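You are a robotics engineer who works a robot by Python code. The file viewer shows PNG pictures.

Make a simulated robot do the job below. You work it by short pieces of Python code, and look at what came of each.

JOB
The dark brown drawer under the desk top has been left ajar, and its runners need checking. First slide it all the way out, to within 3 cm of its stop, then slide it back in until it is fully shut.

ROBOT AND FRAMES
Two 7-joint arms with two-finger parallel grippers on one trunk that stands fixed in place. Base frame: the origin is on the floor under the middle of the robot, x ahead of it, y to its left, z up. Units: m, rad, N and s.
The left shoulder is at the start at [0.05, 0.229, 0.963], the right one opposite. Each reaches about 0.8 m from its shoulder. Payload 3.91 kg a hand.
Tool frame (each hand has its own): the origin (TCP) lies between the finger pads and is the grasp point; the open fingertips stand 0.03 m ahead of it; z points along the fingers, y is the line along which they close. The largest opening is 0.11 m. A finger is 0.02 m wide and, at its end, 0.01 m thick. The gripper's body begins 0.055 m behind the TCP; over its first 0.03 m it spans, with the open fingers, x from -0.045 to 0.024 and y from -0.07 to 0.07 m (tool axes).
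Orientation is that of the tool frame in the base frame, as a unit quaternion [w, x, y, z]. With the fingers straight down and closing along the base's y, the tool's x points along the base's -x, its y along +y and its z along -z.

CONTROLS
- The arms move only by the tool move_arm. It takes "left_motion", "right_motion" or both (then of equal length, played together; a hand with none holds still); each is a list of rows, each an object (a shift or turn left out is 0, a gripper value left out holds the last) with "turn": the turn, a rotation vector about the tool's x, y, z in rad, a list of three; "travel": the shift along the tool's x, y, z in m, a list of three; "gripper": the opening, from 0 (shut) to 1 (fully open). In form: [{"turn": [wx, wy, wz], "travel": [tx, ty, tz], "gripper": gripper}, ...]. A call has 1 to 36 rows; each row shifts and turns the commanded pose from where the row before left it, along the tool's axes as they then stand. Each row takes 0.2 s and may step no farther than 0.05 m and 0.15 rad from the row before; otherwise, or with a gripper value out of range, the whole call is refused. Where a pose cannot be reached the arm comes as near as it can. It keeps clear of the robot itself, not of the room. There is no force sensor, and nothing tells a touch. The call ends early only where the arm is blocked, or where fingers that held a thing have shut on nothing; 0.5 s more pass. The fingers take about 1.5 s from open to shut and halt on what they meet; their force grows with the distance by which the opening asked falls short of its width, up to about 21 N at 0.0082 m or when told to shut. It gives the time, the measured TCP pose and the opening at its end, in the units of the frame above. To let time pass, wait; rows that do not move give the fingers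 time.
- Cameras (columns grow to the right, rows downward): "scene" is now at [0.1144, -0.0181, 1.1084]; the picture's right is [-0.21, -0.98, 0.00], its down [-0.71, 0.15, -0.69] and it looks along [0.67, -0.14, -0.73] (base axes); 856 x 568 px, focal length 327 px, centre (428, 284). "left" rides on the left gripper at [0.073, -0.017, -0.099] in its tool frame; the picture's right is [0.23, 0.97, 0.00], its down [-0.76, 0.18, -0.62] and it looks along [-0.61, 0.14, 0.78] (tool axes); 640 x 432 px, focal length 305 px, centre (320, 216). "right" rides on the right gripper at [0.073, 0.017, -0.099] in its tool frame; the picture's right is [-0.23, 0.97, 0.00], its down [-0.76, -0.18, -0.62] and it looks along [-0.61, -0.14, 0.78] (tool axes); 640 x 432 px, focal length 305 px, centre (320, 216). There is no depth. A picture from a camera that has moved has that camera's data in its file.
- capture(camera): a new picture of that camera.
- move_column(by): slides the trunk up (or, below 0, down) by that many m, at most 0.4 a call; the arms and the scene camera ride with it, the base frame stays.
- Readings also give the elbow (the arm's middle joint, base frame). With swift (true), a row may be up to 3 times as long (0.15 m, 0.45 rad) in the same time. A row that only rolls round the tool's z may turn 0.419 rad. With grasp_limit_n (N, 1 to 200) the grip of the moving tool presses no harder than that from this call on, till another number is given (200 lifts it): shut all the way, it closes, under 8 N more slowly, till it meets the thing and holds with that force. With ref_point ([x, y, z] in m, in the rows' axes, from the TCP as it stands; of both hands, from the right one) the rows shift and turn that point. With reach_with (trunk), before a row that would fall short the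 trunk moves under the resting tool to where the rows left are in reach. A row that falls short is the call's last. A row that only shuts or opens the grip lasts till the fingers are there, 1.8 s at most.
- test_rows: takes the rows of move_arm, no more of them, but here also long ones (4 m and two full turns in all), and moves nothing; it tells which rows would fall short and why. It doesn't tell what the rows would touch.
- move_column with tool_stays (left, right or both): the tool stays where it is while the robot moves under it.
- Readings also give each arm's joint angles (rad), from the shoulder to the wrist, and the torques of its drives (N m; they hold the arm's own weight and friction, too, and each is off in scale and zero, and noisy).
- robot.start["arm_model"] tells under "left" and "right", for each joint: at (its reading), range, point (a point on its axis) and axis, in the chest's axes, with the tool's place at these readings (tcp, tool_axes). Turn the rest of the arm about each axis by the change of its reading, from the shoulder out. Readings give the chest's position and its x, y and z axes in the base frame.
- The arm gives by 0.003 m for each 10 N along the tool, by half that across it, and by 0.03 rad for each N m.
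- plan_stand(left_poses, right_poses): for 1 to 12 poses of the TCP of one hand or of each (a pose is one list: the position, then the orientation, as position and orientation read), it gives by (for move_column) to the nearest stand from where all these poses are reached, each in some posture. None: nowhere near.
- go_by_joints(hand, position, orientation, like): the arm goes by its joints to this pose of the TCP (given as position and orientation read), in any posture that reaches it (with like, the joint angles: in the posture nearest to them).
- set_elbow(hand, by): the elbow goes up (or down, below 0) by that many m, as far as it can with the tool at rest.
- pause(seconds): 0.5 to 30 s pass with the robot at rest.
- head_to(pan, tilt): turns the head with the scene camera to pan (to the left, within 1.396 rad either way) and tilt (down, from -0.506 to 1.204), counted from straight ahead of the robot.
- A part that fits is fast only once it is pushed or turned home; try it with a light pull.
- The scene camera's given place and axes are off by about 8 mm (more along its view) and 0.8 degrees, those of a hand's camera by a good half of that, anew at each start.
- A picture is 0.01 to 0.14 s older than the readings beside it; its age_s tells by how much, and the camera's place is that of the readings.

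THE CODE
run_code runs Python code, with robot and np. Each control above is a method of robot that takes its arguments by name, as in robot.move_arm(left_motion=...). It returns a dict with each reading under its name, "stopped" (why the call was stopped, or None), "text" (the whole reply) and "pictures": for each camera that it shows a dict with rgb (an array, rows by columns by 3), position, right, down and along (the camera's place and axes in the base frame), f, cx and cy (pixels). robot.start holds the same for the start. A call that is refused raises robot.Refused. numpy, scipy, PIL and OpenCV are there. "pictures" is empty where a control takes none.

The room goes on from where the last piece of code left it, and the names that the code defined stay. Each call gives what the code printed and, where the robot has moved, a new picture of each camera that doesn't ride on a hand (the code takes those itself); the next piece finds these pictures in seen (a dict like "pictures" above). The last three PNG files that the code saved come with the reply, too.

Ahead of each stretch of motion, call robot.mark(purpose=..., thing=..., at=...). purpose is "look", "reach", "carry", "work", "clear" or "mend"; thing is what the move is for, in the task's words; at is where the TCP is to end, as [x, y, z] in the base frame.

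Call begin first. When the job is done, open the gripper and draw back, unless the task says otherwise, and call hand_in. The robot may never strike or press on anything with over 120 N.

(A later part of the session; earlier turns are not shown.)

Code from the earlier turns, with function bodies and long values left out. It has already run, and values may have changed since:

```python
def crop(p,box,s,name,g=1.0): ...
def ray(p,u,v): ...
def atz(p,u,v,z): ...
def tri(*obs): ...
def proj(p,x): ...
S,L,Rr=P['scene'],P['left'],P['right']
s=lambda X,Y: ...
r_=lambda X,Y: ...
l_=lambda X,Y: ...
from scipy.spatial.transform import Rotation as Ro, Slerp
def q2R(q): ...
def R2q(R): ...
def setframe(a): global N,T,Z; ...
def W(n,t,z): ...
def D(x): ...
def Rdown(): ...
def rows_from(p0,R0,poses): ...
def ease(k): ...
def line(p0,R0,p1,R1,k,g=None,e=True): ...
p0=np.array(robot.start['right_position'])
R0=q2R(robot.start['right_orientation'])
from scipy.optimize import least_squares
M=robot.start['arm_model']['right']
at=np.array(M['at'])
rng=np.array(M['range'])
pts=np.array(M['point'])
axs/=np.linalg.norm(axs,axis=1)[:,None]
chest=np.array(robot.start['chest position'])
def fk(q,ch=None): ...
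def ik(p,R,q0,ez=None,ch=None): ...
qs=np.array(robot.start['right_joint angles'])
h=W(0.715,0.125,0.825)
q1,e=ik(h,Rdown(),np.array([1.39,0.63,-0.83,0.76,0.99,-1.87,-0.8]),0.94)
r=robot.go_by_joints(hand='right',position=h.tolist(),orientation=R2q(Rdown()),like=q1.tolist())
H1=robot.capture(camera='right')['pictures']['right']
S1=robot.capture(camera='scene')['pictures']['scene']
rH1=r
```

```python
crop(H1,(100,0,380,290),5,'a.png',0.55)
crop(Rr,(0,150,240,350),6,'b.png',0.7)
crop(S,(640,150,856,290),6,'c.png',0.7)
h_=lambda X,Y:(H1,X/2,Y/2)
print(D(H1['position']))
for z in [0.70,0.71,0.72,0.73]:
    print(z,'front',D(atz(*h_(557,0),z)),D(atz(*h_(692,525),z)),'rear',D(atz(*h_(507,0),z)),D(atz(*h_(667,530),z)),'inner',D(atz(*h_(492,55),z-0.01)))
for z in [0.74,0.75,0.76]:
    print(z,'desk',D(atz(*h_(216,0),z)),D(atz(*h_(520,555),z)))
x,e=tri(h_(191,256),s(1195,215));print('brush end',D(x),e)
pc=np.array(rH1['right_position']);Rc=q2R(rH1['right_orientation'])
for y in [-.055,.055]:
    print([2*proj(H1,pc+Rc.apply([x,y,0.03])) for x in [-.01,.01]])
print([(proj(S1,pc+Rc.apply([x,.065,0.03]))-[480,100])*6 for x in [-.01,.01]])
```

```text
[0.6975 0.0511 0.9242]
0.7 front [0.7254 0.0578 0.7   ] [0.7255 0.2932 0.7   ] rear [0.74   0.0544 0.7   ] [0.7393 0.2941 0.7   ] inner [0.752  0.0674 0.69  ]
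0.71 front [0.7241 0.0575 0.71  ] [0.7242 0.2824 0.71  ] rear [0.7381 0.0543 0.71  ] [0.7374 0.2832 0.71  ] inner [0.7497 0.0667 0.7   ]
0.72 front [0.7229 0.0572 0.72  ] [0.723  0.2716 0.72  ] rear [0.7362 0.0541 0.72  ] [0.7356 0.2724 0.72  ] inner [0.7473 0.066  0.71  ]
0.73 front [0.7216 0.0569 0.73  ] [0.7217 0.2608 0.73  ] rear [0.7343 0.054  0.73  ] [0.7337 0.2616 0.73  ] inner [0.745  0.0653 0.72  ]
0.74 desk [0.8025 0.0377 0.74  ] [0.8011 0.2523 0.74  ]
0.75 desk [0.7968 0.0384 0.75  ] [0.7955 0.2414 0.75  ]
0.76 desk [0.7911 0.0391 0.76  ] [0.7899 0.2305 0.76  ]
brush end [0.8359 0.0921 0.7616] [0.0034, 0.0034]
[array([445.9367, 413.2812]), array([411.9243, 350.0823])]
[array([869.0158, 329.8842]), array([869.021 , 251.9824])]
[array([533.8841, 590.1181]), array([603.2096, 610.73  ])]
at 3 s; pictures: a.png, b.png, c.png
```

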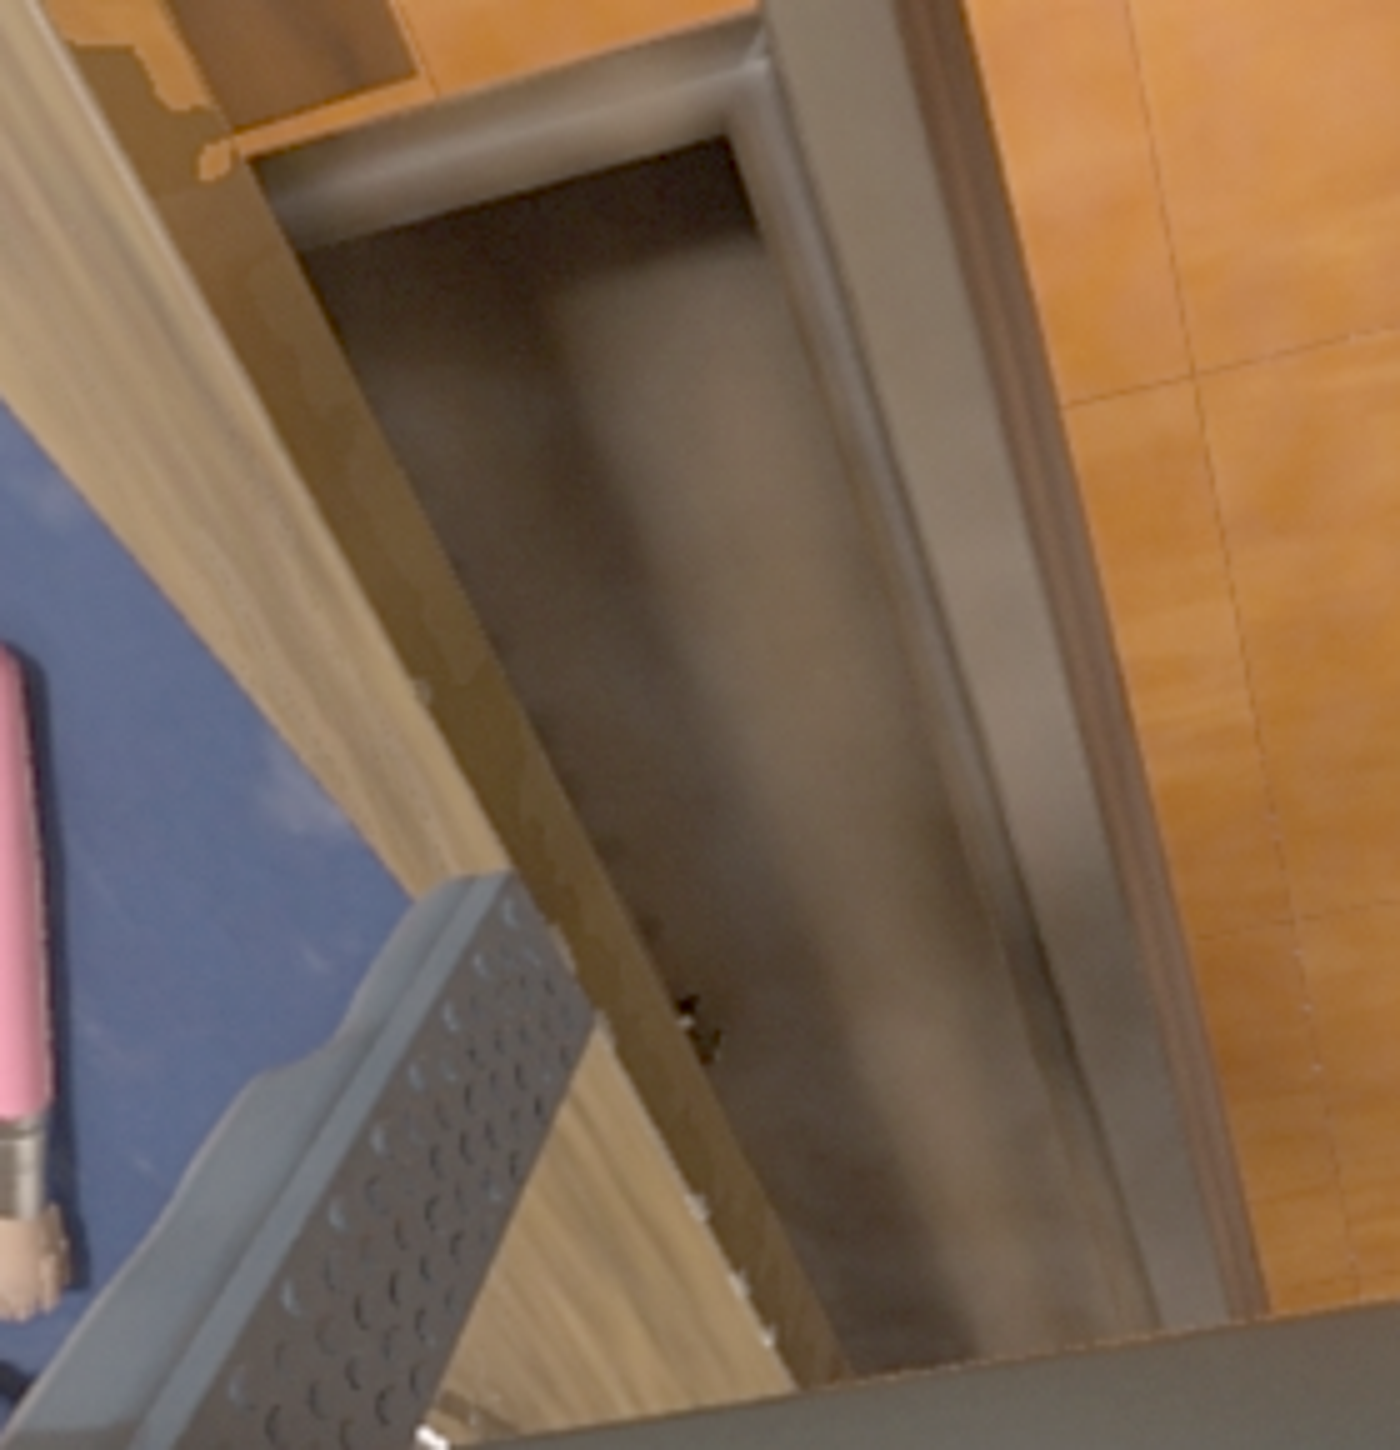

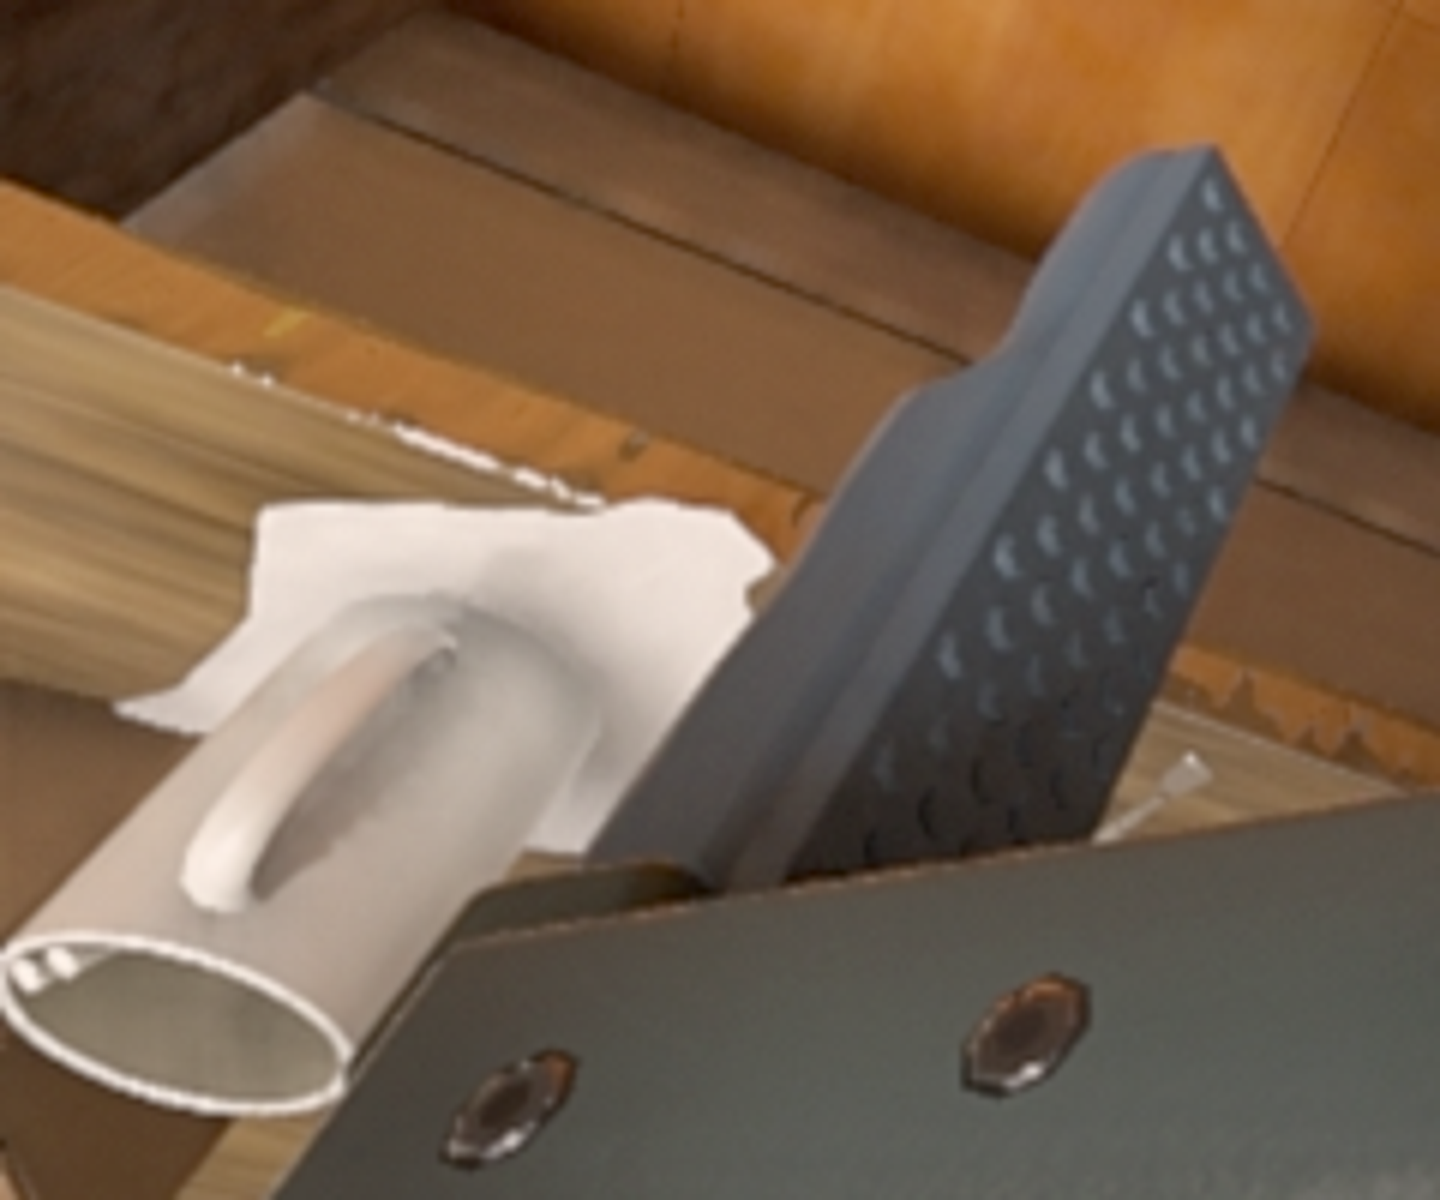

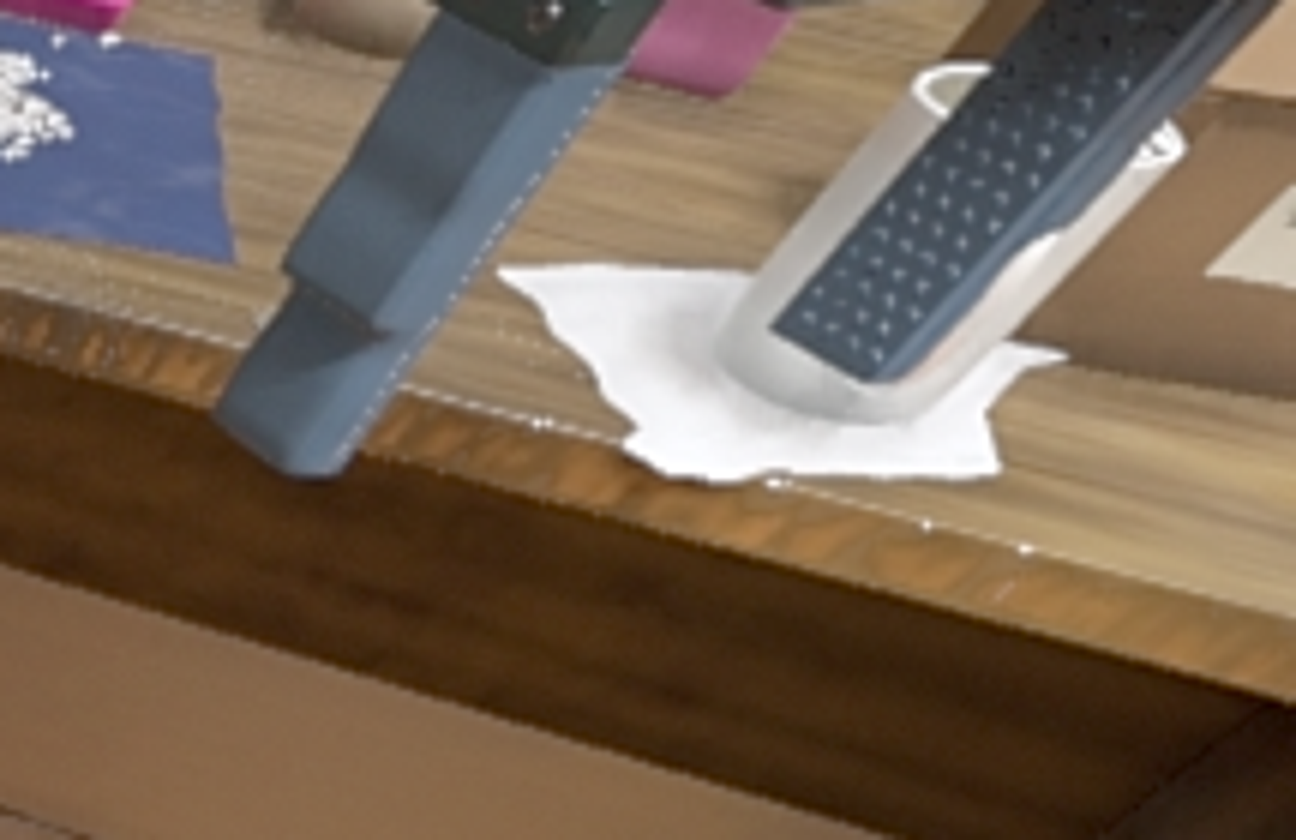

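```python
def corr(p,d):
    B=np.c_[p['right'],p['down'],p['along']]
    B2=B@Ro.from_rotvec(d[3:]).as_matrix()
    q=dict(p);q['position']=p['position']+B@d[:3];q['right'],q['down'],q['along']=B2.T
    return q
views={'S':(S,0),'L':(L,1),'R':(Rr,2),'H':(H1,2)}
sS=lambda X,Y:('S',410+X/6,140+Y/6); sS2=lambda X,Y:('S',640+X/6,150+Y/6); sS3=lambda X,Y:('S',480+X/6,100+Y/6)
sR=lambda X,Y:('R',220+X/6,160+Y/6); sR2=lambda X,Y:('R',X/6,150+Y/6)
sL=lambda X,Y:('L',X/5,70+Y/5); sH=lambda X,Y:('H',100+X/5,Y/5)
lines={'ft':[sS(1258,514),sS(118,182),sL(0,452),sL(495,803),sR(412,527),sR(668,635),sH(890,0),sH(1232,1318)],
'rt':[sS(1265,493),sS(125,163),sL(0,505),sL(465,835),sR(385,560),sR(590,648),sH(762,0),sH(1165,1325)],
'fb':[sS(1155,715),sS(88,355),sL(0,90),sL(650,625),sR(440,297),sR(1020,577),sH(965,0),sH(1270,1310)],
'dt':[sS(240,58),sS2(540,424),sS2(1025,549),sL(0,815),sL(270,975),sR2(0,285),sR2(1400,795),sH(42,0),sH(800,1385)],
'db':[sS(140,82),sS(1200,367),sS2(1296,705),sL(0,712),sL(320,910),sR2(0,178),sR2(1440,735),sH(152,0),sH(850,1375)]}
points=[[sS(1258,514),sR(412,527)],[sS(1155,715),sR(440,297)],[sS(582,124),sL(195,958)],[sS(1195,215),('H',95.5,128)],
[sS2(1000,472),sR2(260,508)],[sS2(1068,356),sR2(112,710)],[('S',431.5,315.7),sL(1203,387),sR(1083,136)],[sS(1165,455),sR(475,605)][:0]]
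points=[p for p in points if p]
pl=np.array(robot.start['left_position']);Rl=q2R(robot.start['left_orientation'])
known=[(pc+Rc.apply([0,-.055,.03]),('H',(405+438)/4,(348+405)/4)),(pc+Rc.apply([0,.055,.03]),('H',437,142)),
(p0+R0.apply([0,-.055,.03]),sS2(822,355)),(p0+R0.apply([0,.063,.03]),sS2(250,448)),(pc+Rc.apply([0,.063,.03]),sS3(577,580)),
(pl+Rl.apply([0,-.055,.03]),sL(1066,445))]
X0=[tri(*[(views[v][0],a,b) for v,a,b in p])[0] for p in points]
def unpack(x): return x[:18].reshape(3,6),x[18:26],x[26:].reshape(-1,3)
def res(x):
    d,g,X=unpack(x);V={k:corr(p,d[i]) for k,(p,i) in views.items()}
    a,nf,th,zt,zb,nd,zd,zdb=g
    n=np.array([np.cos(a),np.sin(a),0]);t=np.array([-np.sin(a),np.cos(a),0])
    Ls={'ft':(nf,zt),'rt':(nf+th,zt),'fb':(nf,zb),'dt':(nd,zd),'db':(nd,zdb)}
    r=[]
    for k,obs in lines.items():
        q=Ls[k][0]*n+Ls[k][1]*Z
        for v,uu,vv in obs:
            p=V[v];m=np.cross(q-p['position'],t);l=np.array([m@p['right'],m@p['down'],m@p['along']])
            r.append((l@[uu-p['cx'],vv-p['cy'],p['f']])/np.hypot(l[0],l[1])/0.6)
    for Xi,obs in zip(X,points):
        for v,uu,vv in obs:r+=list((proj(V[v],Xi)-[uu,vv])/0.8)
    for Xi,(v,uu,vv) in known:r+=list((proj(V[v],Xi)-[uu,vv])/1.5)
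    r.append(X[-1][2]/0.002)
    r+=list((d/np.array([[.006]*2+[.01]+[.01]*3,[.004]*3+[.006]*3,[.004]*3+[.006]*3])).ravel())
    return np.array(r)
o=least_squares(res,np.r_[np.zeros(18),[-np.pi/4,.724,.015,.72,.64,.79,.755,.73],np.ravel(X0)])
dcam,g,X=unpack(o.x);print(dcam,np.degrees(g[0]),g[1:],np.sqrt(np.diag(np.linalg.inv(o.jac.T@o.jac)))[18:26]);print(o.fun.round(1))
setframe(g[0]);print([D(x) for x in X])
Hc=corr(H1,dcam[2])
for z in [.70,.71,.72]: print('inner',D(atz(Hc,100+728/5,137/5,z)))
print('carcass front bottom', tri((Hc,100+416/5,72/5),(corr(Rr,dcam[2]),220+350/6,160+522/6)))
print(D(tri((Hc,100+416/5,72/5),(corr(Rr,dcam[2]),220+350/6,160+522/6))[0]), D(pc))
```

```text
[[-0.0041  0.008   0.0007  0.0082  0.001   0.0149]
 [-0.0044 -0.0032 -0.0031  0.0026  0.0042 -0.0047]
 [ 0.0002  0.0014  0.0036  0.0013  0.0015 -0.0002]] -44.79970471264429 [0.7234 0.0139 0.7181 0.6306 0.7998 0.7439 0.7217] [0.0036 0.0009 0.0004 0.0015 0.0019 0.0016 0.002  0.0022]
[ 0.3 -0.3 -1.  -0.6 -0.2 -0.4  0.6  0.7 -0.   0.2  0.2  2.7 -0.9 -0.2
 -0.1 -0.5  0.4  1.  -0.  -0.1 -1.2  0.2 -0.7  0.7 -1.1  0.8  0.8  0.5
  0.7  0.4  1.7 -1.1 -2.4 -0.7 -0.6 -0.9 -0.8 -1.1 -1.5  2.6  2.   0.5
  0.   0.   0.   0.   0.1  0.3  0.1  0.2 -0.5  0.7 -0.3  0.3 -0.6 -0.5
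 -0.  -0.2  0.3  0.3  0.2  0.2 -0.1 -0.1 -0.1 -0.1  1.1 -0.3  0.7  0.2
  0.2 -0.2  0.4  0.1 -0.4 -0.1 -0.4  0.4  0.6 -0.  -0.3 -0.8 -0.3 -0.1
 -0.  -0.7  1.3  0.1  0.8  0.1  1.5 -1.1 -0.8 -0.8  0.4  0.7 -0.8  0.1
  0.4  0.9  0.2  0.3 -0. ]
[array([0.7221, 0.0333, 0.7192]), array([0.7209, 0.0334, 0.6325]), array([0.8194, 0.3112, 0.7397]), array([0.8388, 0.09  , 0.7551]), array([ 0.8334, -0.2435,  0.7482]), array([ 0.9197, -0.2691,  0.7485]), array([ 0.8269,  0.5227, -0.0001])]
inner [0.7499 0.067  0.7   ]
inner [0.7476 0.0663 0.71  ]
inner [0.7452 0.0657 0.72  ]
carcass front bottom (array([ 0.6128, -0.5355,  0.6289]), [0.0002, 0.0002])
[0.8122 0.0519 0.6289] [0.7156 0.1218 0.8236]
at 3 s; pictures: none, as the robot has not moved
```

```python
def go(poses,**kw):
    global cp,cR,last
    r=robot.move_arm(right_motion=rows_from(cp,cR,poses),**kw)
    cp,cR=poses[-1][0],poses[-1][1];last=r
    rep(r);return r
def rep(r):
    p=np.array(r['right_position']);Rm=q2R(r['right_orientation'])
    print('t',r['time_s'],'stopped',r['stopped'],'pos',D(p),'err',D(p-cp),'rot',D((Rm*cR.inv()).as_rotvec()),'w',r['right_gripper_width'],'tau',r['right_joint torques'])
cp=h.copy(); cR=Ro.from_matrix(np.c_[[-.5**.5,-.5**.5,0],[-.5**.5,.5**.5,0],[0,0,-1]])
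tg=0.122
gp=W(0.736,tg,0.713)
a=D(cp);k=9
uz=ease(k);un=np.r_[ease(5),np.ones(k-5)]
poses=[(W(a[0]+(0.736-a[0])*un[i],a[1]+(tg-a[1])*un[i],a[2]+(0.713-a[2])*uz[i]),Rdown(),0.46) for i in range(k)]
tx=robot.test_rows(right_motion=rows_from(cp,cR,poses+line(gp,Rdown(),W(0.36,tg,0.713),Rdown(),10,e=False)))['text'];print(tx)
if 'would fall short' not in tx:
    robot.mark(purpose='reach',thing='dark brown drawer',at=gp.tolist())
    r=go(poses)
    H2=robot.capture(camera='right')['pictures']['right'];crop(H2,(0,0,640,432),2,'a.png',0.7)
```

```text
every row is in reach
t 5.2 stopped None pos [0.7353 0.1227 0.7129] err [-0.0007  0.0007 -0.0001] rot [ 0.0011 -0.0026 -0.0004] w 0.0507 tau [23.76, 2.55, 1.93, 3.54, 0.08, 0.0, -0.15]
at 5 s; pictures: scene, a.png
```

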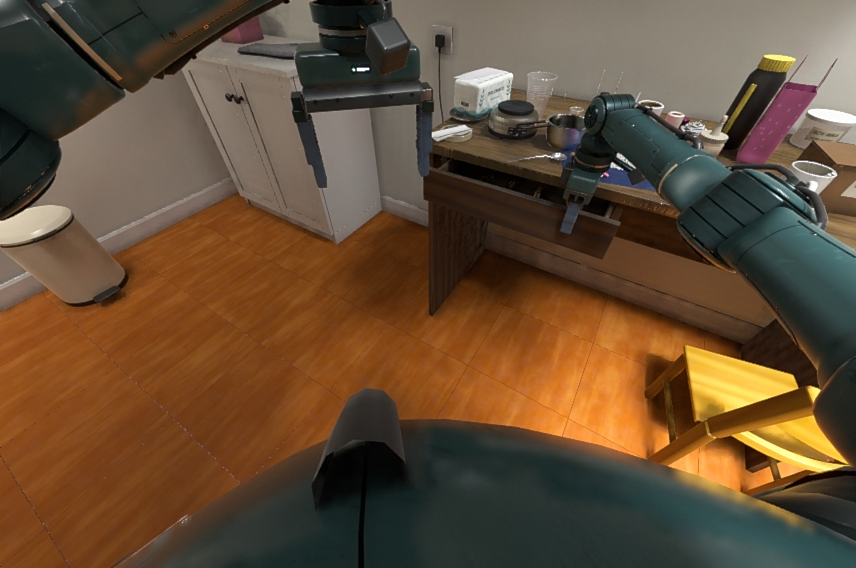

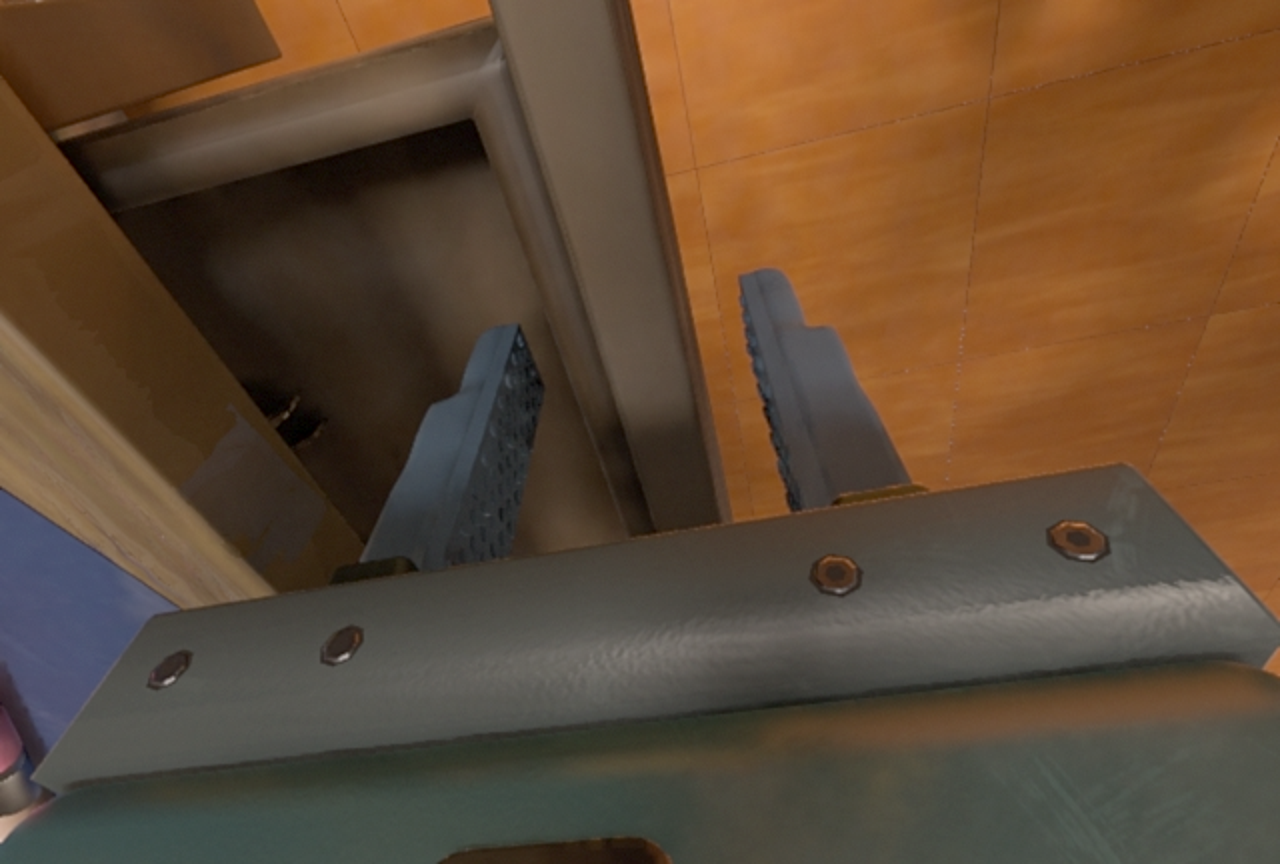

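```python
robot.mark(purpose='work',thing='dark brown drawer',at=W(0.656,tg,0.713).tolist())
r=go([(cp,cR,0.0)])
if 0.012<r['right_gripper_width']<0.032:
    H3=robot.capture(camera='right')['pictures']['right']
    r=go(line(cp,cR,W(0.656,tg,0.713),cR,8))
H4=robot.capture(camera='right')['pictures']['right'];crop(H4,(0,0,640,432),2,'a.png',0.6)
S4=robot.capture(camera='scene')['pictures']['scene'];crop(S4,(380,130,660,310),5,'b.png',0.5)
L4=robot.capture(camera='left')['pictures']['left'];crop(L4,(0,0,320,340),3,'c.png',0.5)
```

```text
t 5.9 stopped None pos [0.7352 0.1228 0.7129] err [-0.0008  0.0008 -0.0001] rot [ 0.0018 -0.0008 -0.003 ] w 0.0249 tau [24.31, 2.54, 1.9, 2.96, -0.04, 0.02, -0.17]
t 7.9 stopped None pos [0.6563 0.1231 0.7122] err [ 0.0003  0.0011 -0.0008] rot [ 0.0037 -0.0015 -0.003 ] w 0.0249 tau [19.89, 3.57, 3.43, 2.34, 0.14, -0.99, -0.27]
at 8 s; pictures: scene, a.png, b.png, c.png
```

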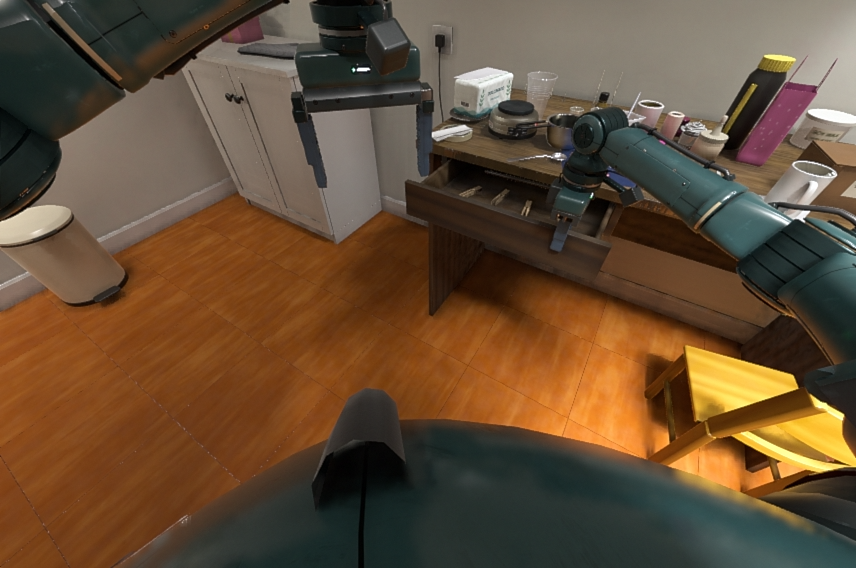

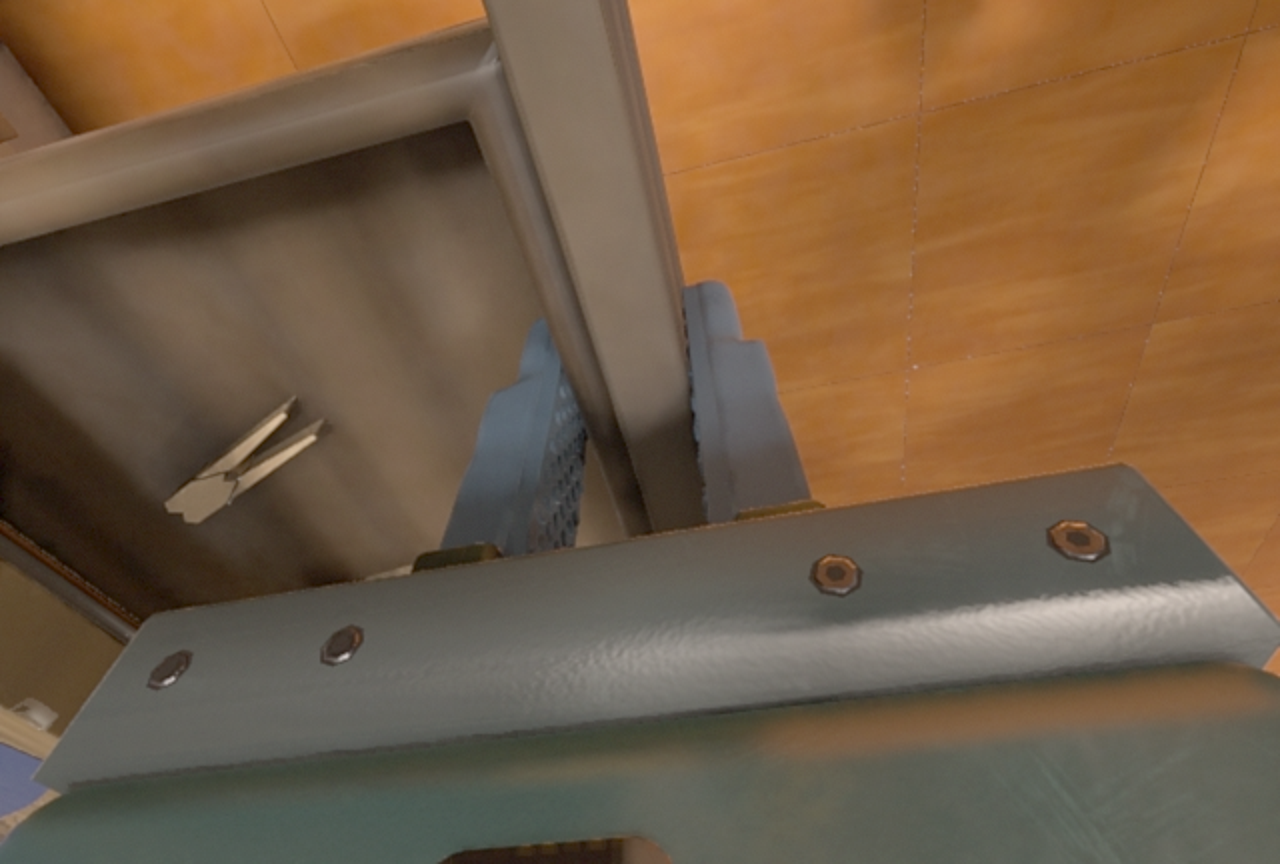

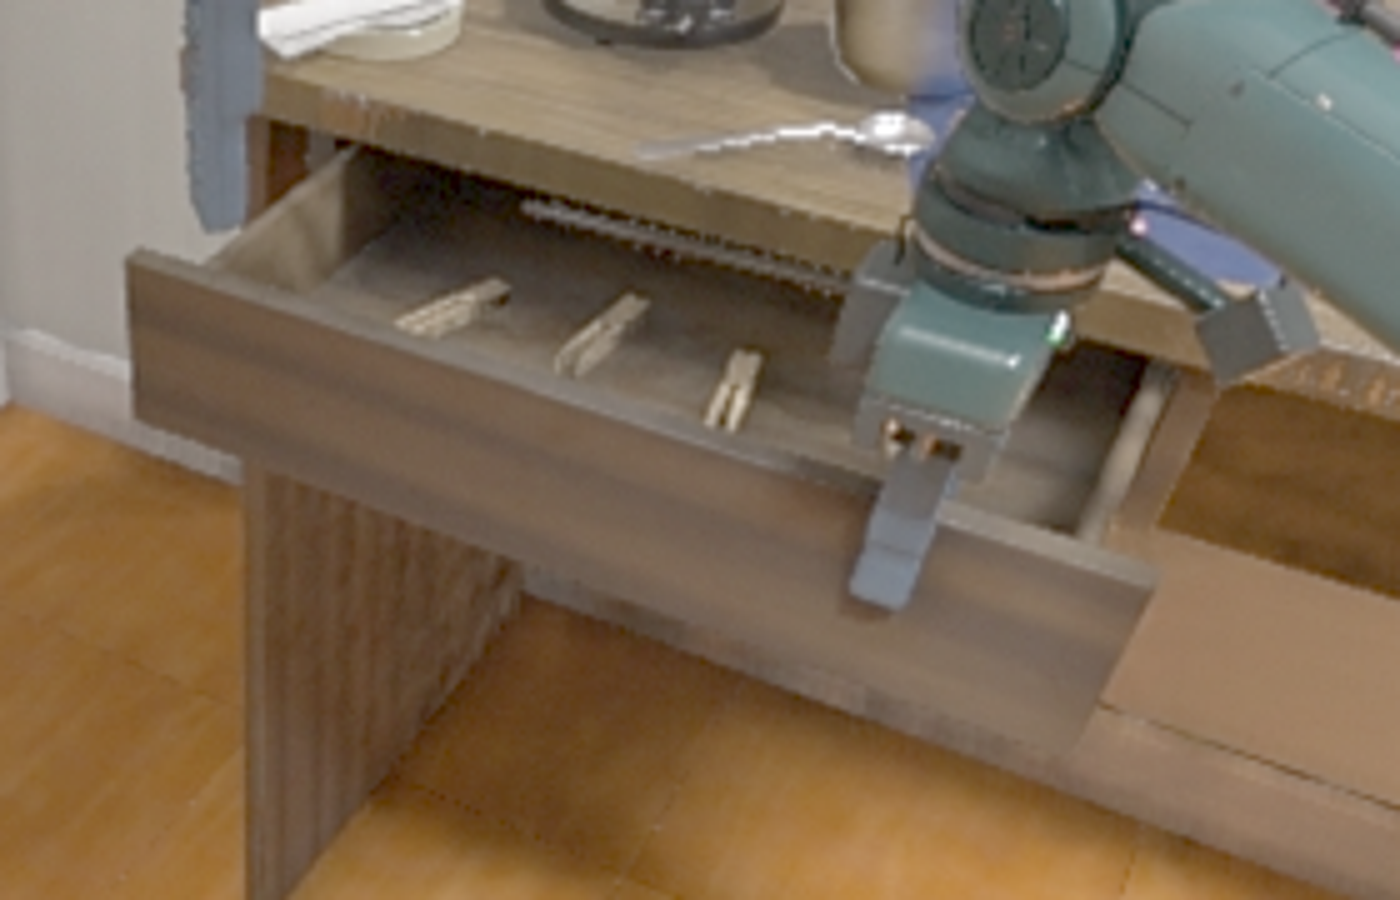

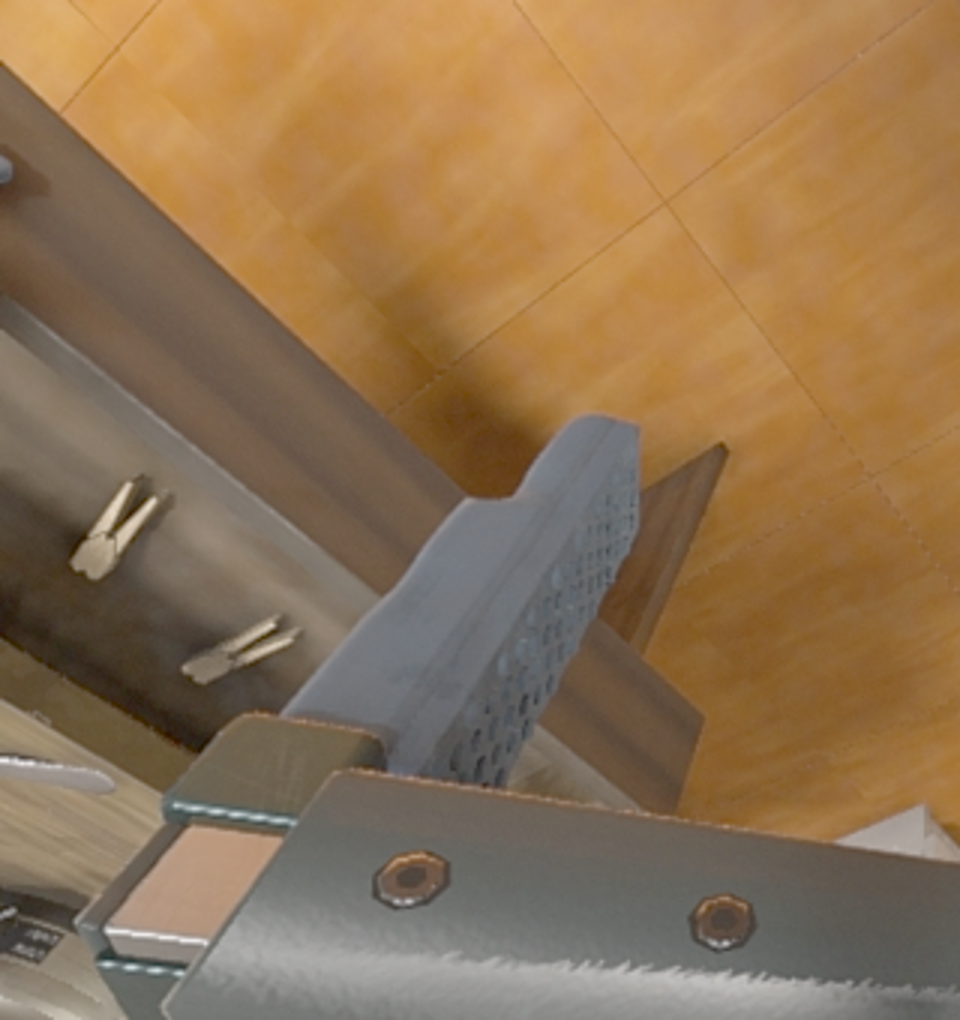

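```python
Sc=corr(S,dcam[0])
print('deepest floor seen',D(atz(Sc,380+450/5,130+170/5,0.645)))
robot.mark(purpose='work',thing='dark brown drawer',at=W(0.60,tg,0.713).tolist())
r=go(line(cp,cR,W(0.60,tg+0.0003,0.713),cR,7))
S5=robot.capture(camera='scene')['pictures']['scene'];crop(S5,(370,130,650,320),5,'b.png',0.45)
```

```text
deepest floor seen [0.9382 0.4603 0.645 ]
t 9.6 stopped None pos [0.6007 0.1226 0.7124] err [ 0.0007  0.0003 -0.0006] rot [ 0.0037 -0.0015 -0.003 ] w 0.0249 tau [17.73, 4.04, 3.66, 2.58, 0.53, -1.05, -0.26]
at 10 s; pictures: scene, b.png
```

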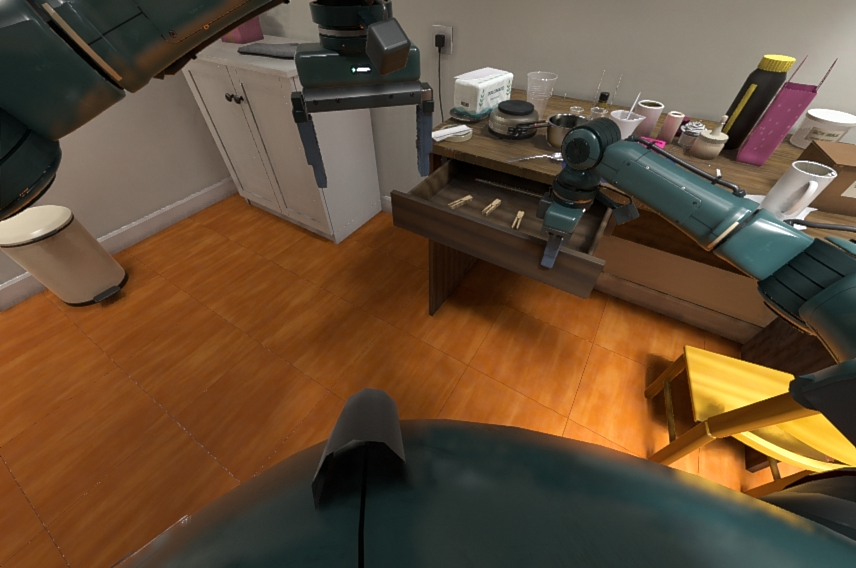

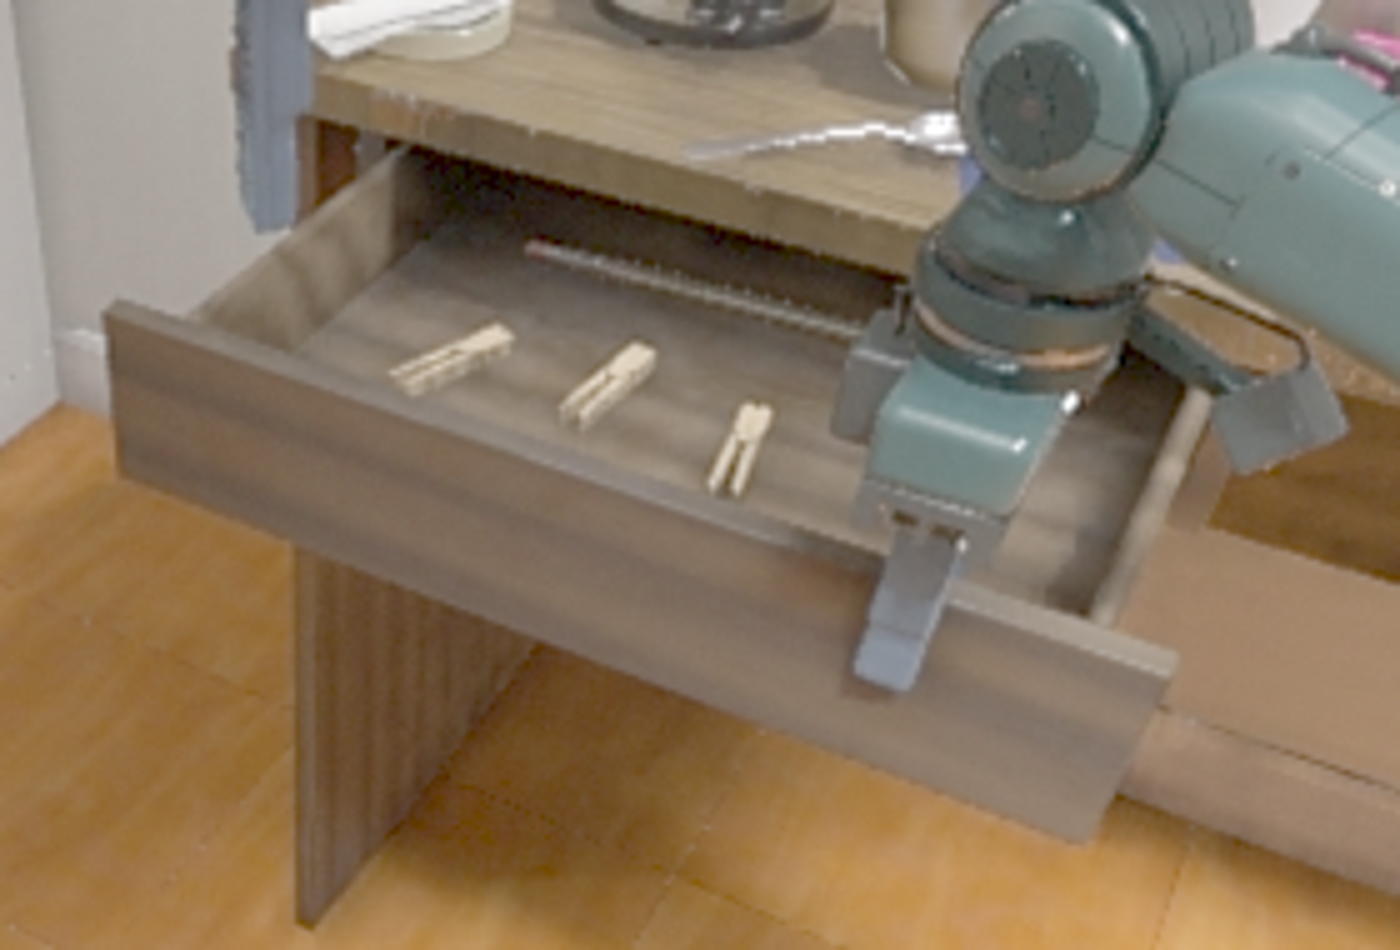

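```python
robot.mark(purpose='work',thing='dark brown drawer',at=W(0.48,tg,0.713).tolist())
def hit(r):
    e=D(np.array(r['right_position'])-cp)
    return r['stopped'] or abs(r['right_joint torques'][5])>2.3 or abs(e[0])>0.003 or r['right_gripper_width']>0.027
for i in range(7):
    r=go(line(cp,cR,cp-0.018*N,cR,2,e=False))
    if hit(r): print('resistance');break
S6=robot.capture(camera='scene')['pictures']['scene'];crop(S6,(330,130,650,380),4,'b.png',0.45)
H6=robot.capture(camera='right')['pictures']['right'];crop(H6,(0,0,640,432),2,'a.png',0.6)
```

```text
t 10.4 stopped None pos [0.5821 0.123  0.7125] err [ 0.0001  0.0007 -0.0005] rot [ 0.0037 -0.0015 -0.003 ] w 0.0249 tau [17.06, 4.37, 3.55, 2.88, 0.47, -1.22, -0.22]
t 11.1 stopped None pos [0.5639 0.123  0.7136] err [-0.0001  0.0007  0.0006] rot [ 0.0037 -0.0015 -0.003 ] w 0.0249 tau [16.16, 4.41, 3.56, 2.71, 0.57, -1.22, -0.24]
t 11.9 stopped None pos [0.5461 0.1225 0.7128] err [ 0.0001  0.0002 -0.0002] rot [ 0.0037 -0.0015 -0.003 ] w 0.0249 tau [15.64, 4.29, 3.63, 3.05, 0.66, -1.16, -0.15]
t 12.6 stopped None pos [0.5293 0.1219 0.7133] err [ 0.0013 -0.0004  0.0003] rot [ 0.0037 -0.0015 -0.003 ] w 0.0249 tau [15.68, 4.25, 3.54, 2.68, 0.65, -0.99, -0.2]
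t 13.2 stopped None pos [0.5249 0.1225 0.7136] err [0.0149 0.0002 0.0006] rot [ 0.0075 -0.0183 -0.0049] w 0.0254 tau [6.46, -1.35, -0.1, 10.66, 8.41, -3.08, 0.27]
resistance
at 13 s; pictures: scene, b.png, a.png
```

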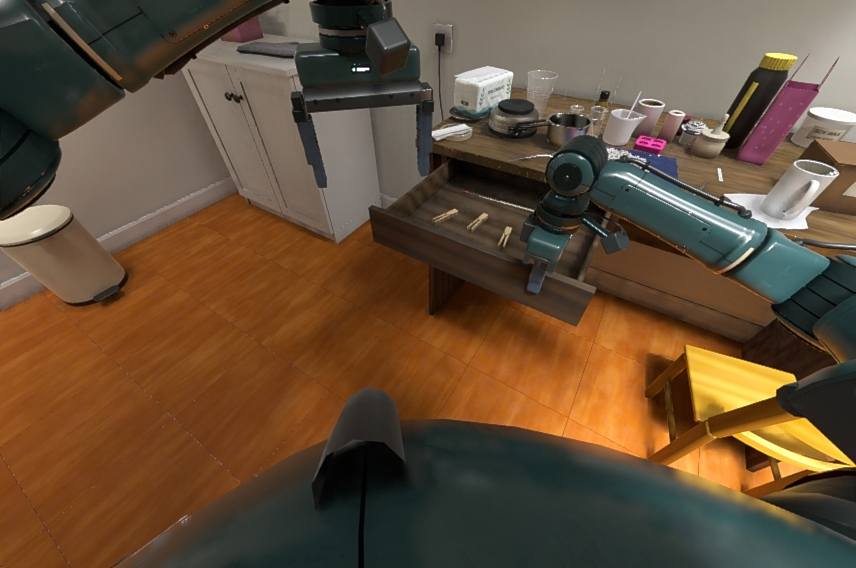

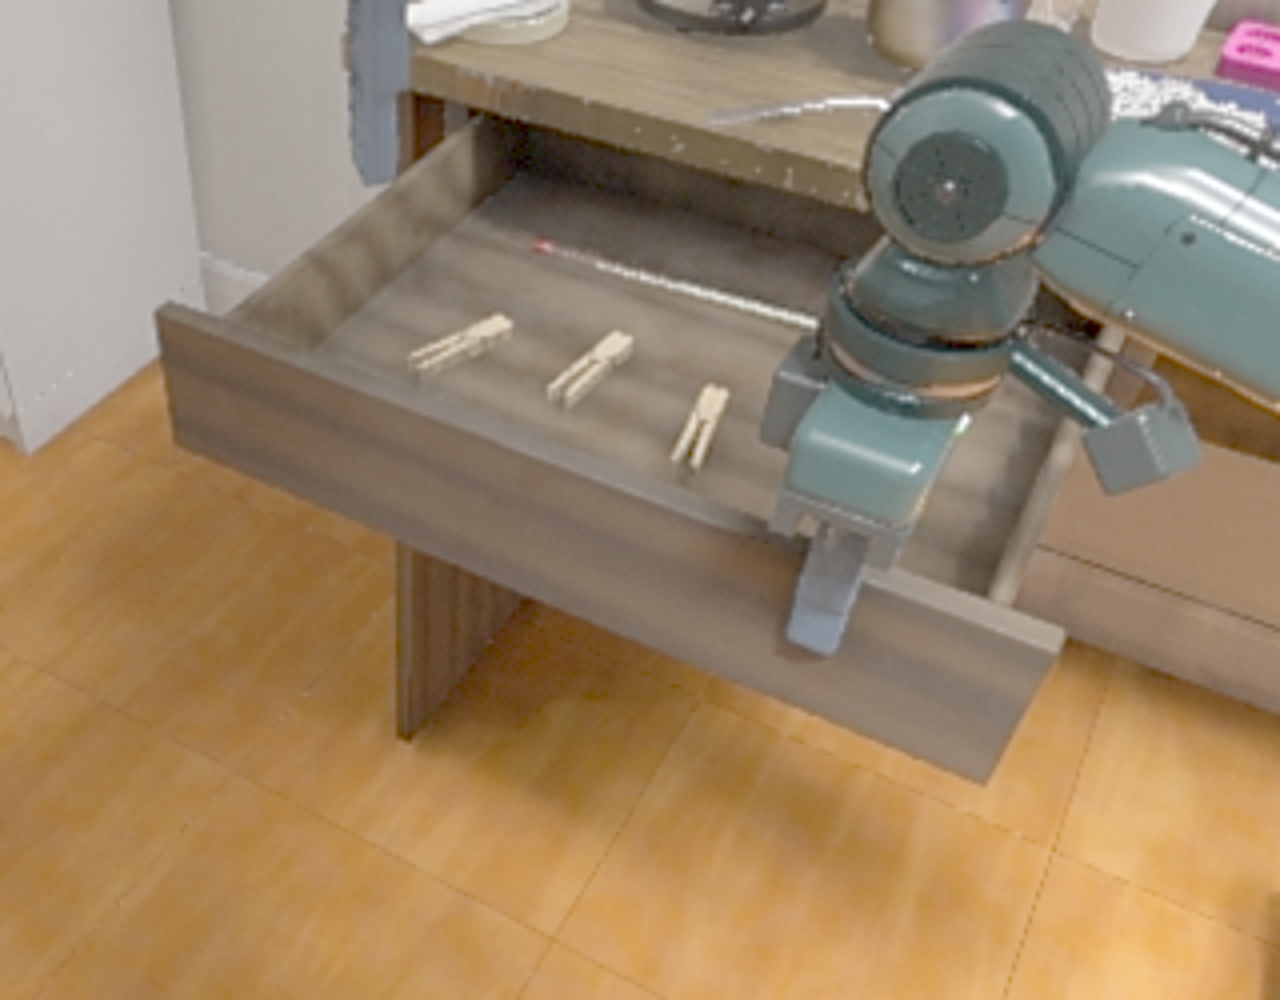

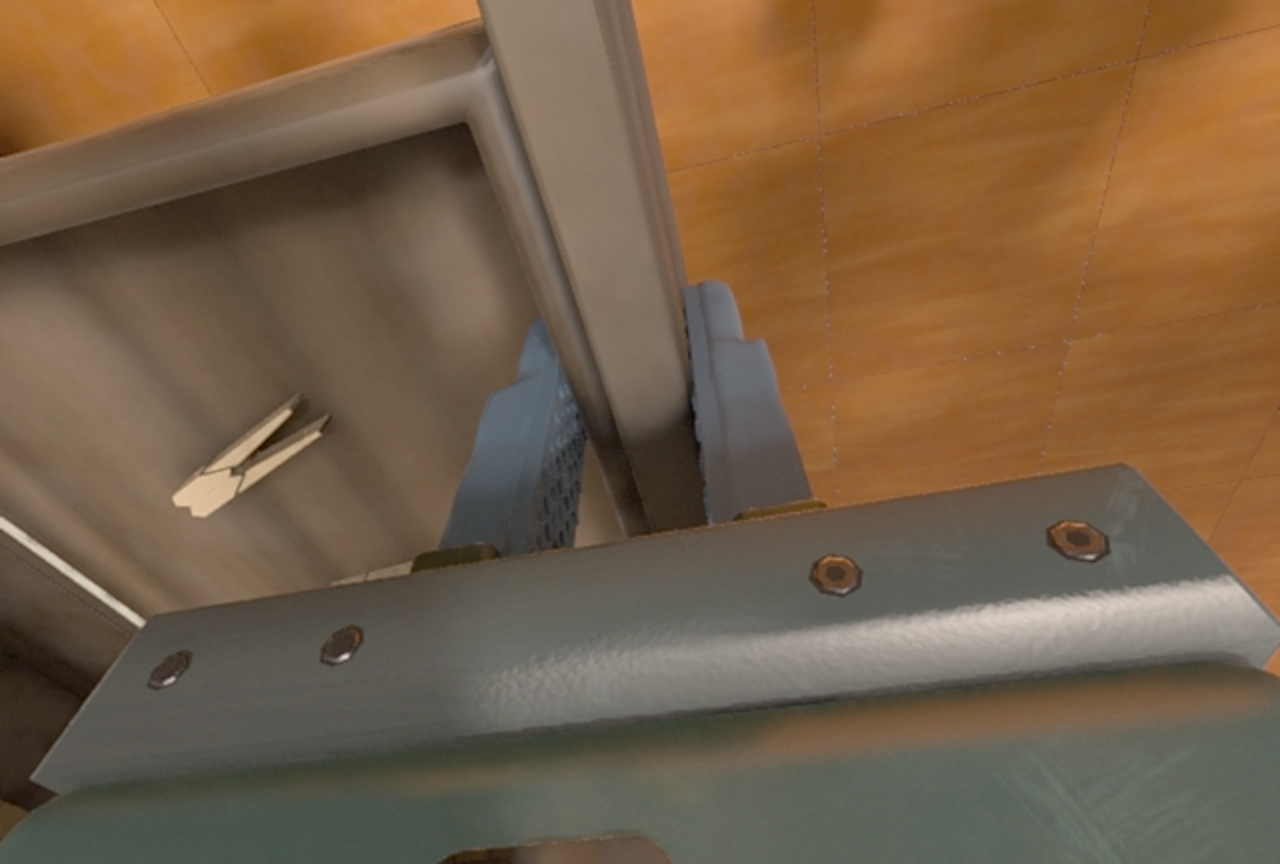

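```python
print('back wall',D(atz(Sc,330+527/4,130+168/4,0.645)))
robot.mark(purpose='work',thing='dark brown drawer',at=W(0.732,tg,0.713).tolist())
r=go(line(cp,cR,W(0.732,tg,0.713),cR,16))
H7=robot.capture(camera='right')['pictures']['right'];crop(H7,(0,0,640,432),2,'a.png',0.6)
im=np.vstack([S['rgb'][50:240,420:856],S6['rgb'][50:240,420:856]]);crop(im,(0,0,436,380),3,'b.png')
print(r['right_joint angles'],r['right_elbow'])
```

```text
back wall [0.8825 0.4583 0.645 ]
t 16.8 stopped None pos [0.7319 0.1223 0.7125] err [-0.0001  0.0003 -0.0005] rot [-0.0011  0.0026 -0.003 ] w 0.025 tau [24.93, 2.57, 2.19, 3.39, -0.15, 0.74, -0.21]
[1.276, 0.597, -0.946, 0.613, 1.059, -1.623, -0.86] [0.3061, -0.3889, 0.8974]
at 17 s; pictures: scene, a.png, b.png
```

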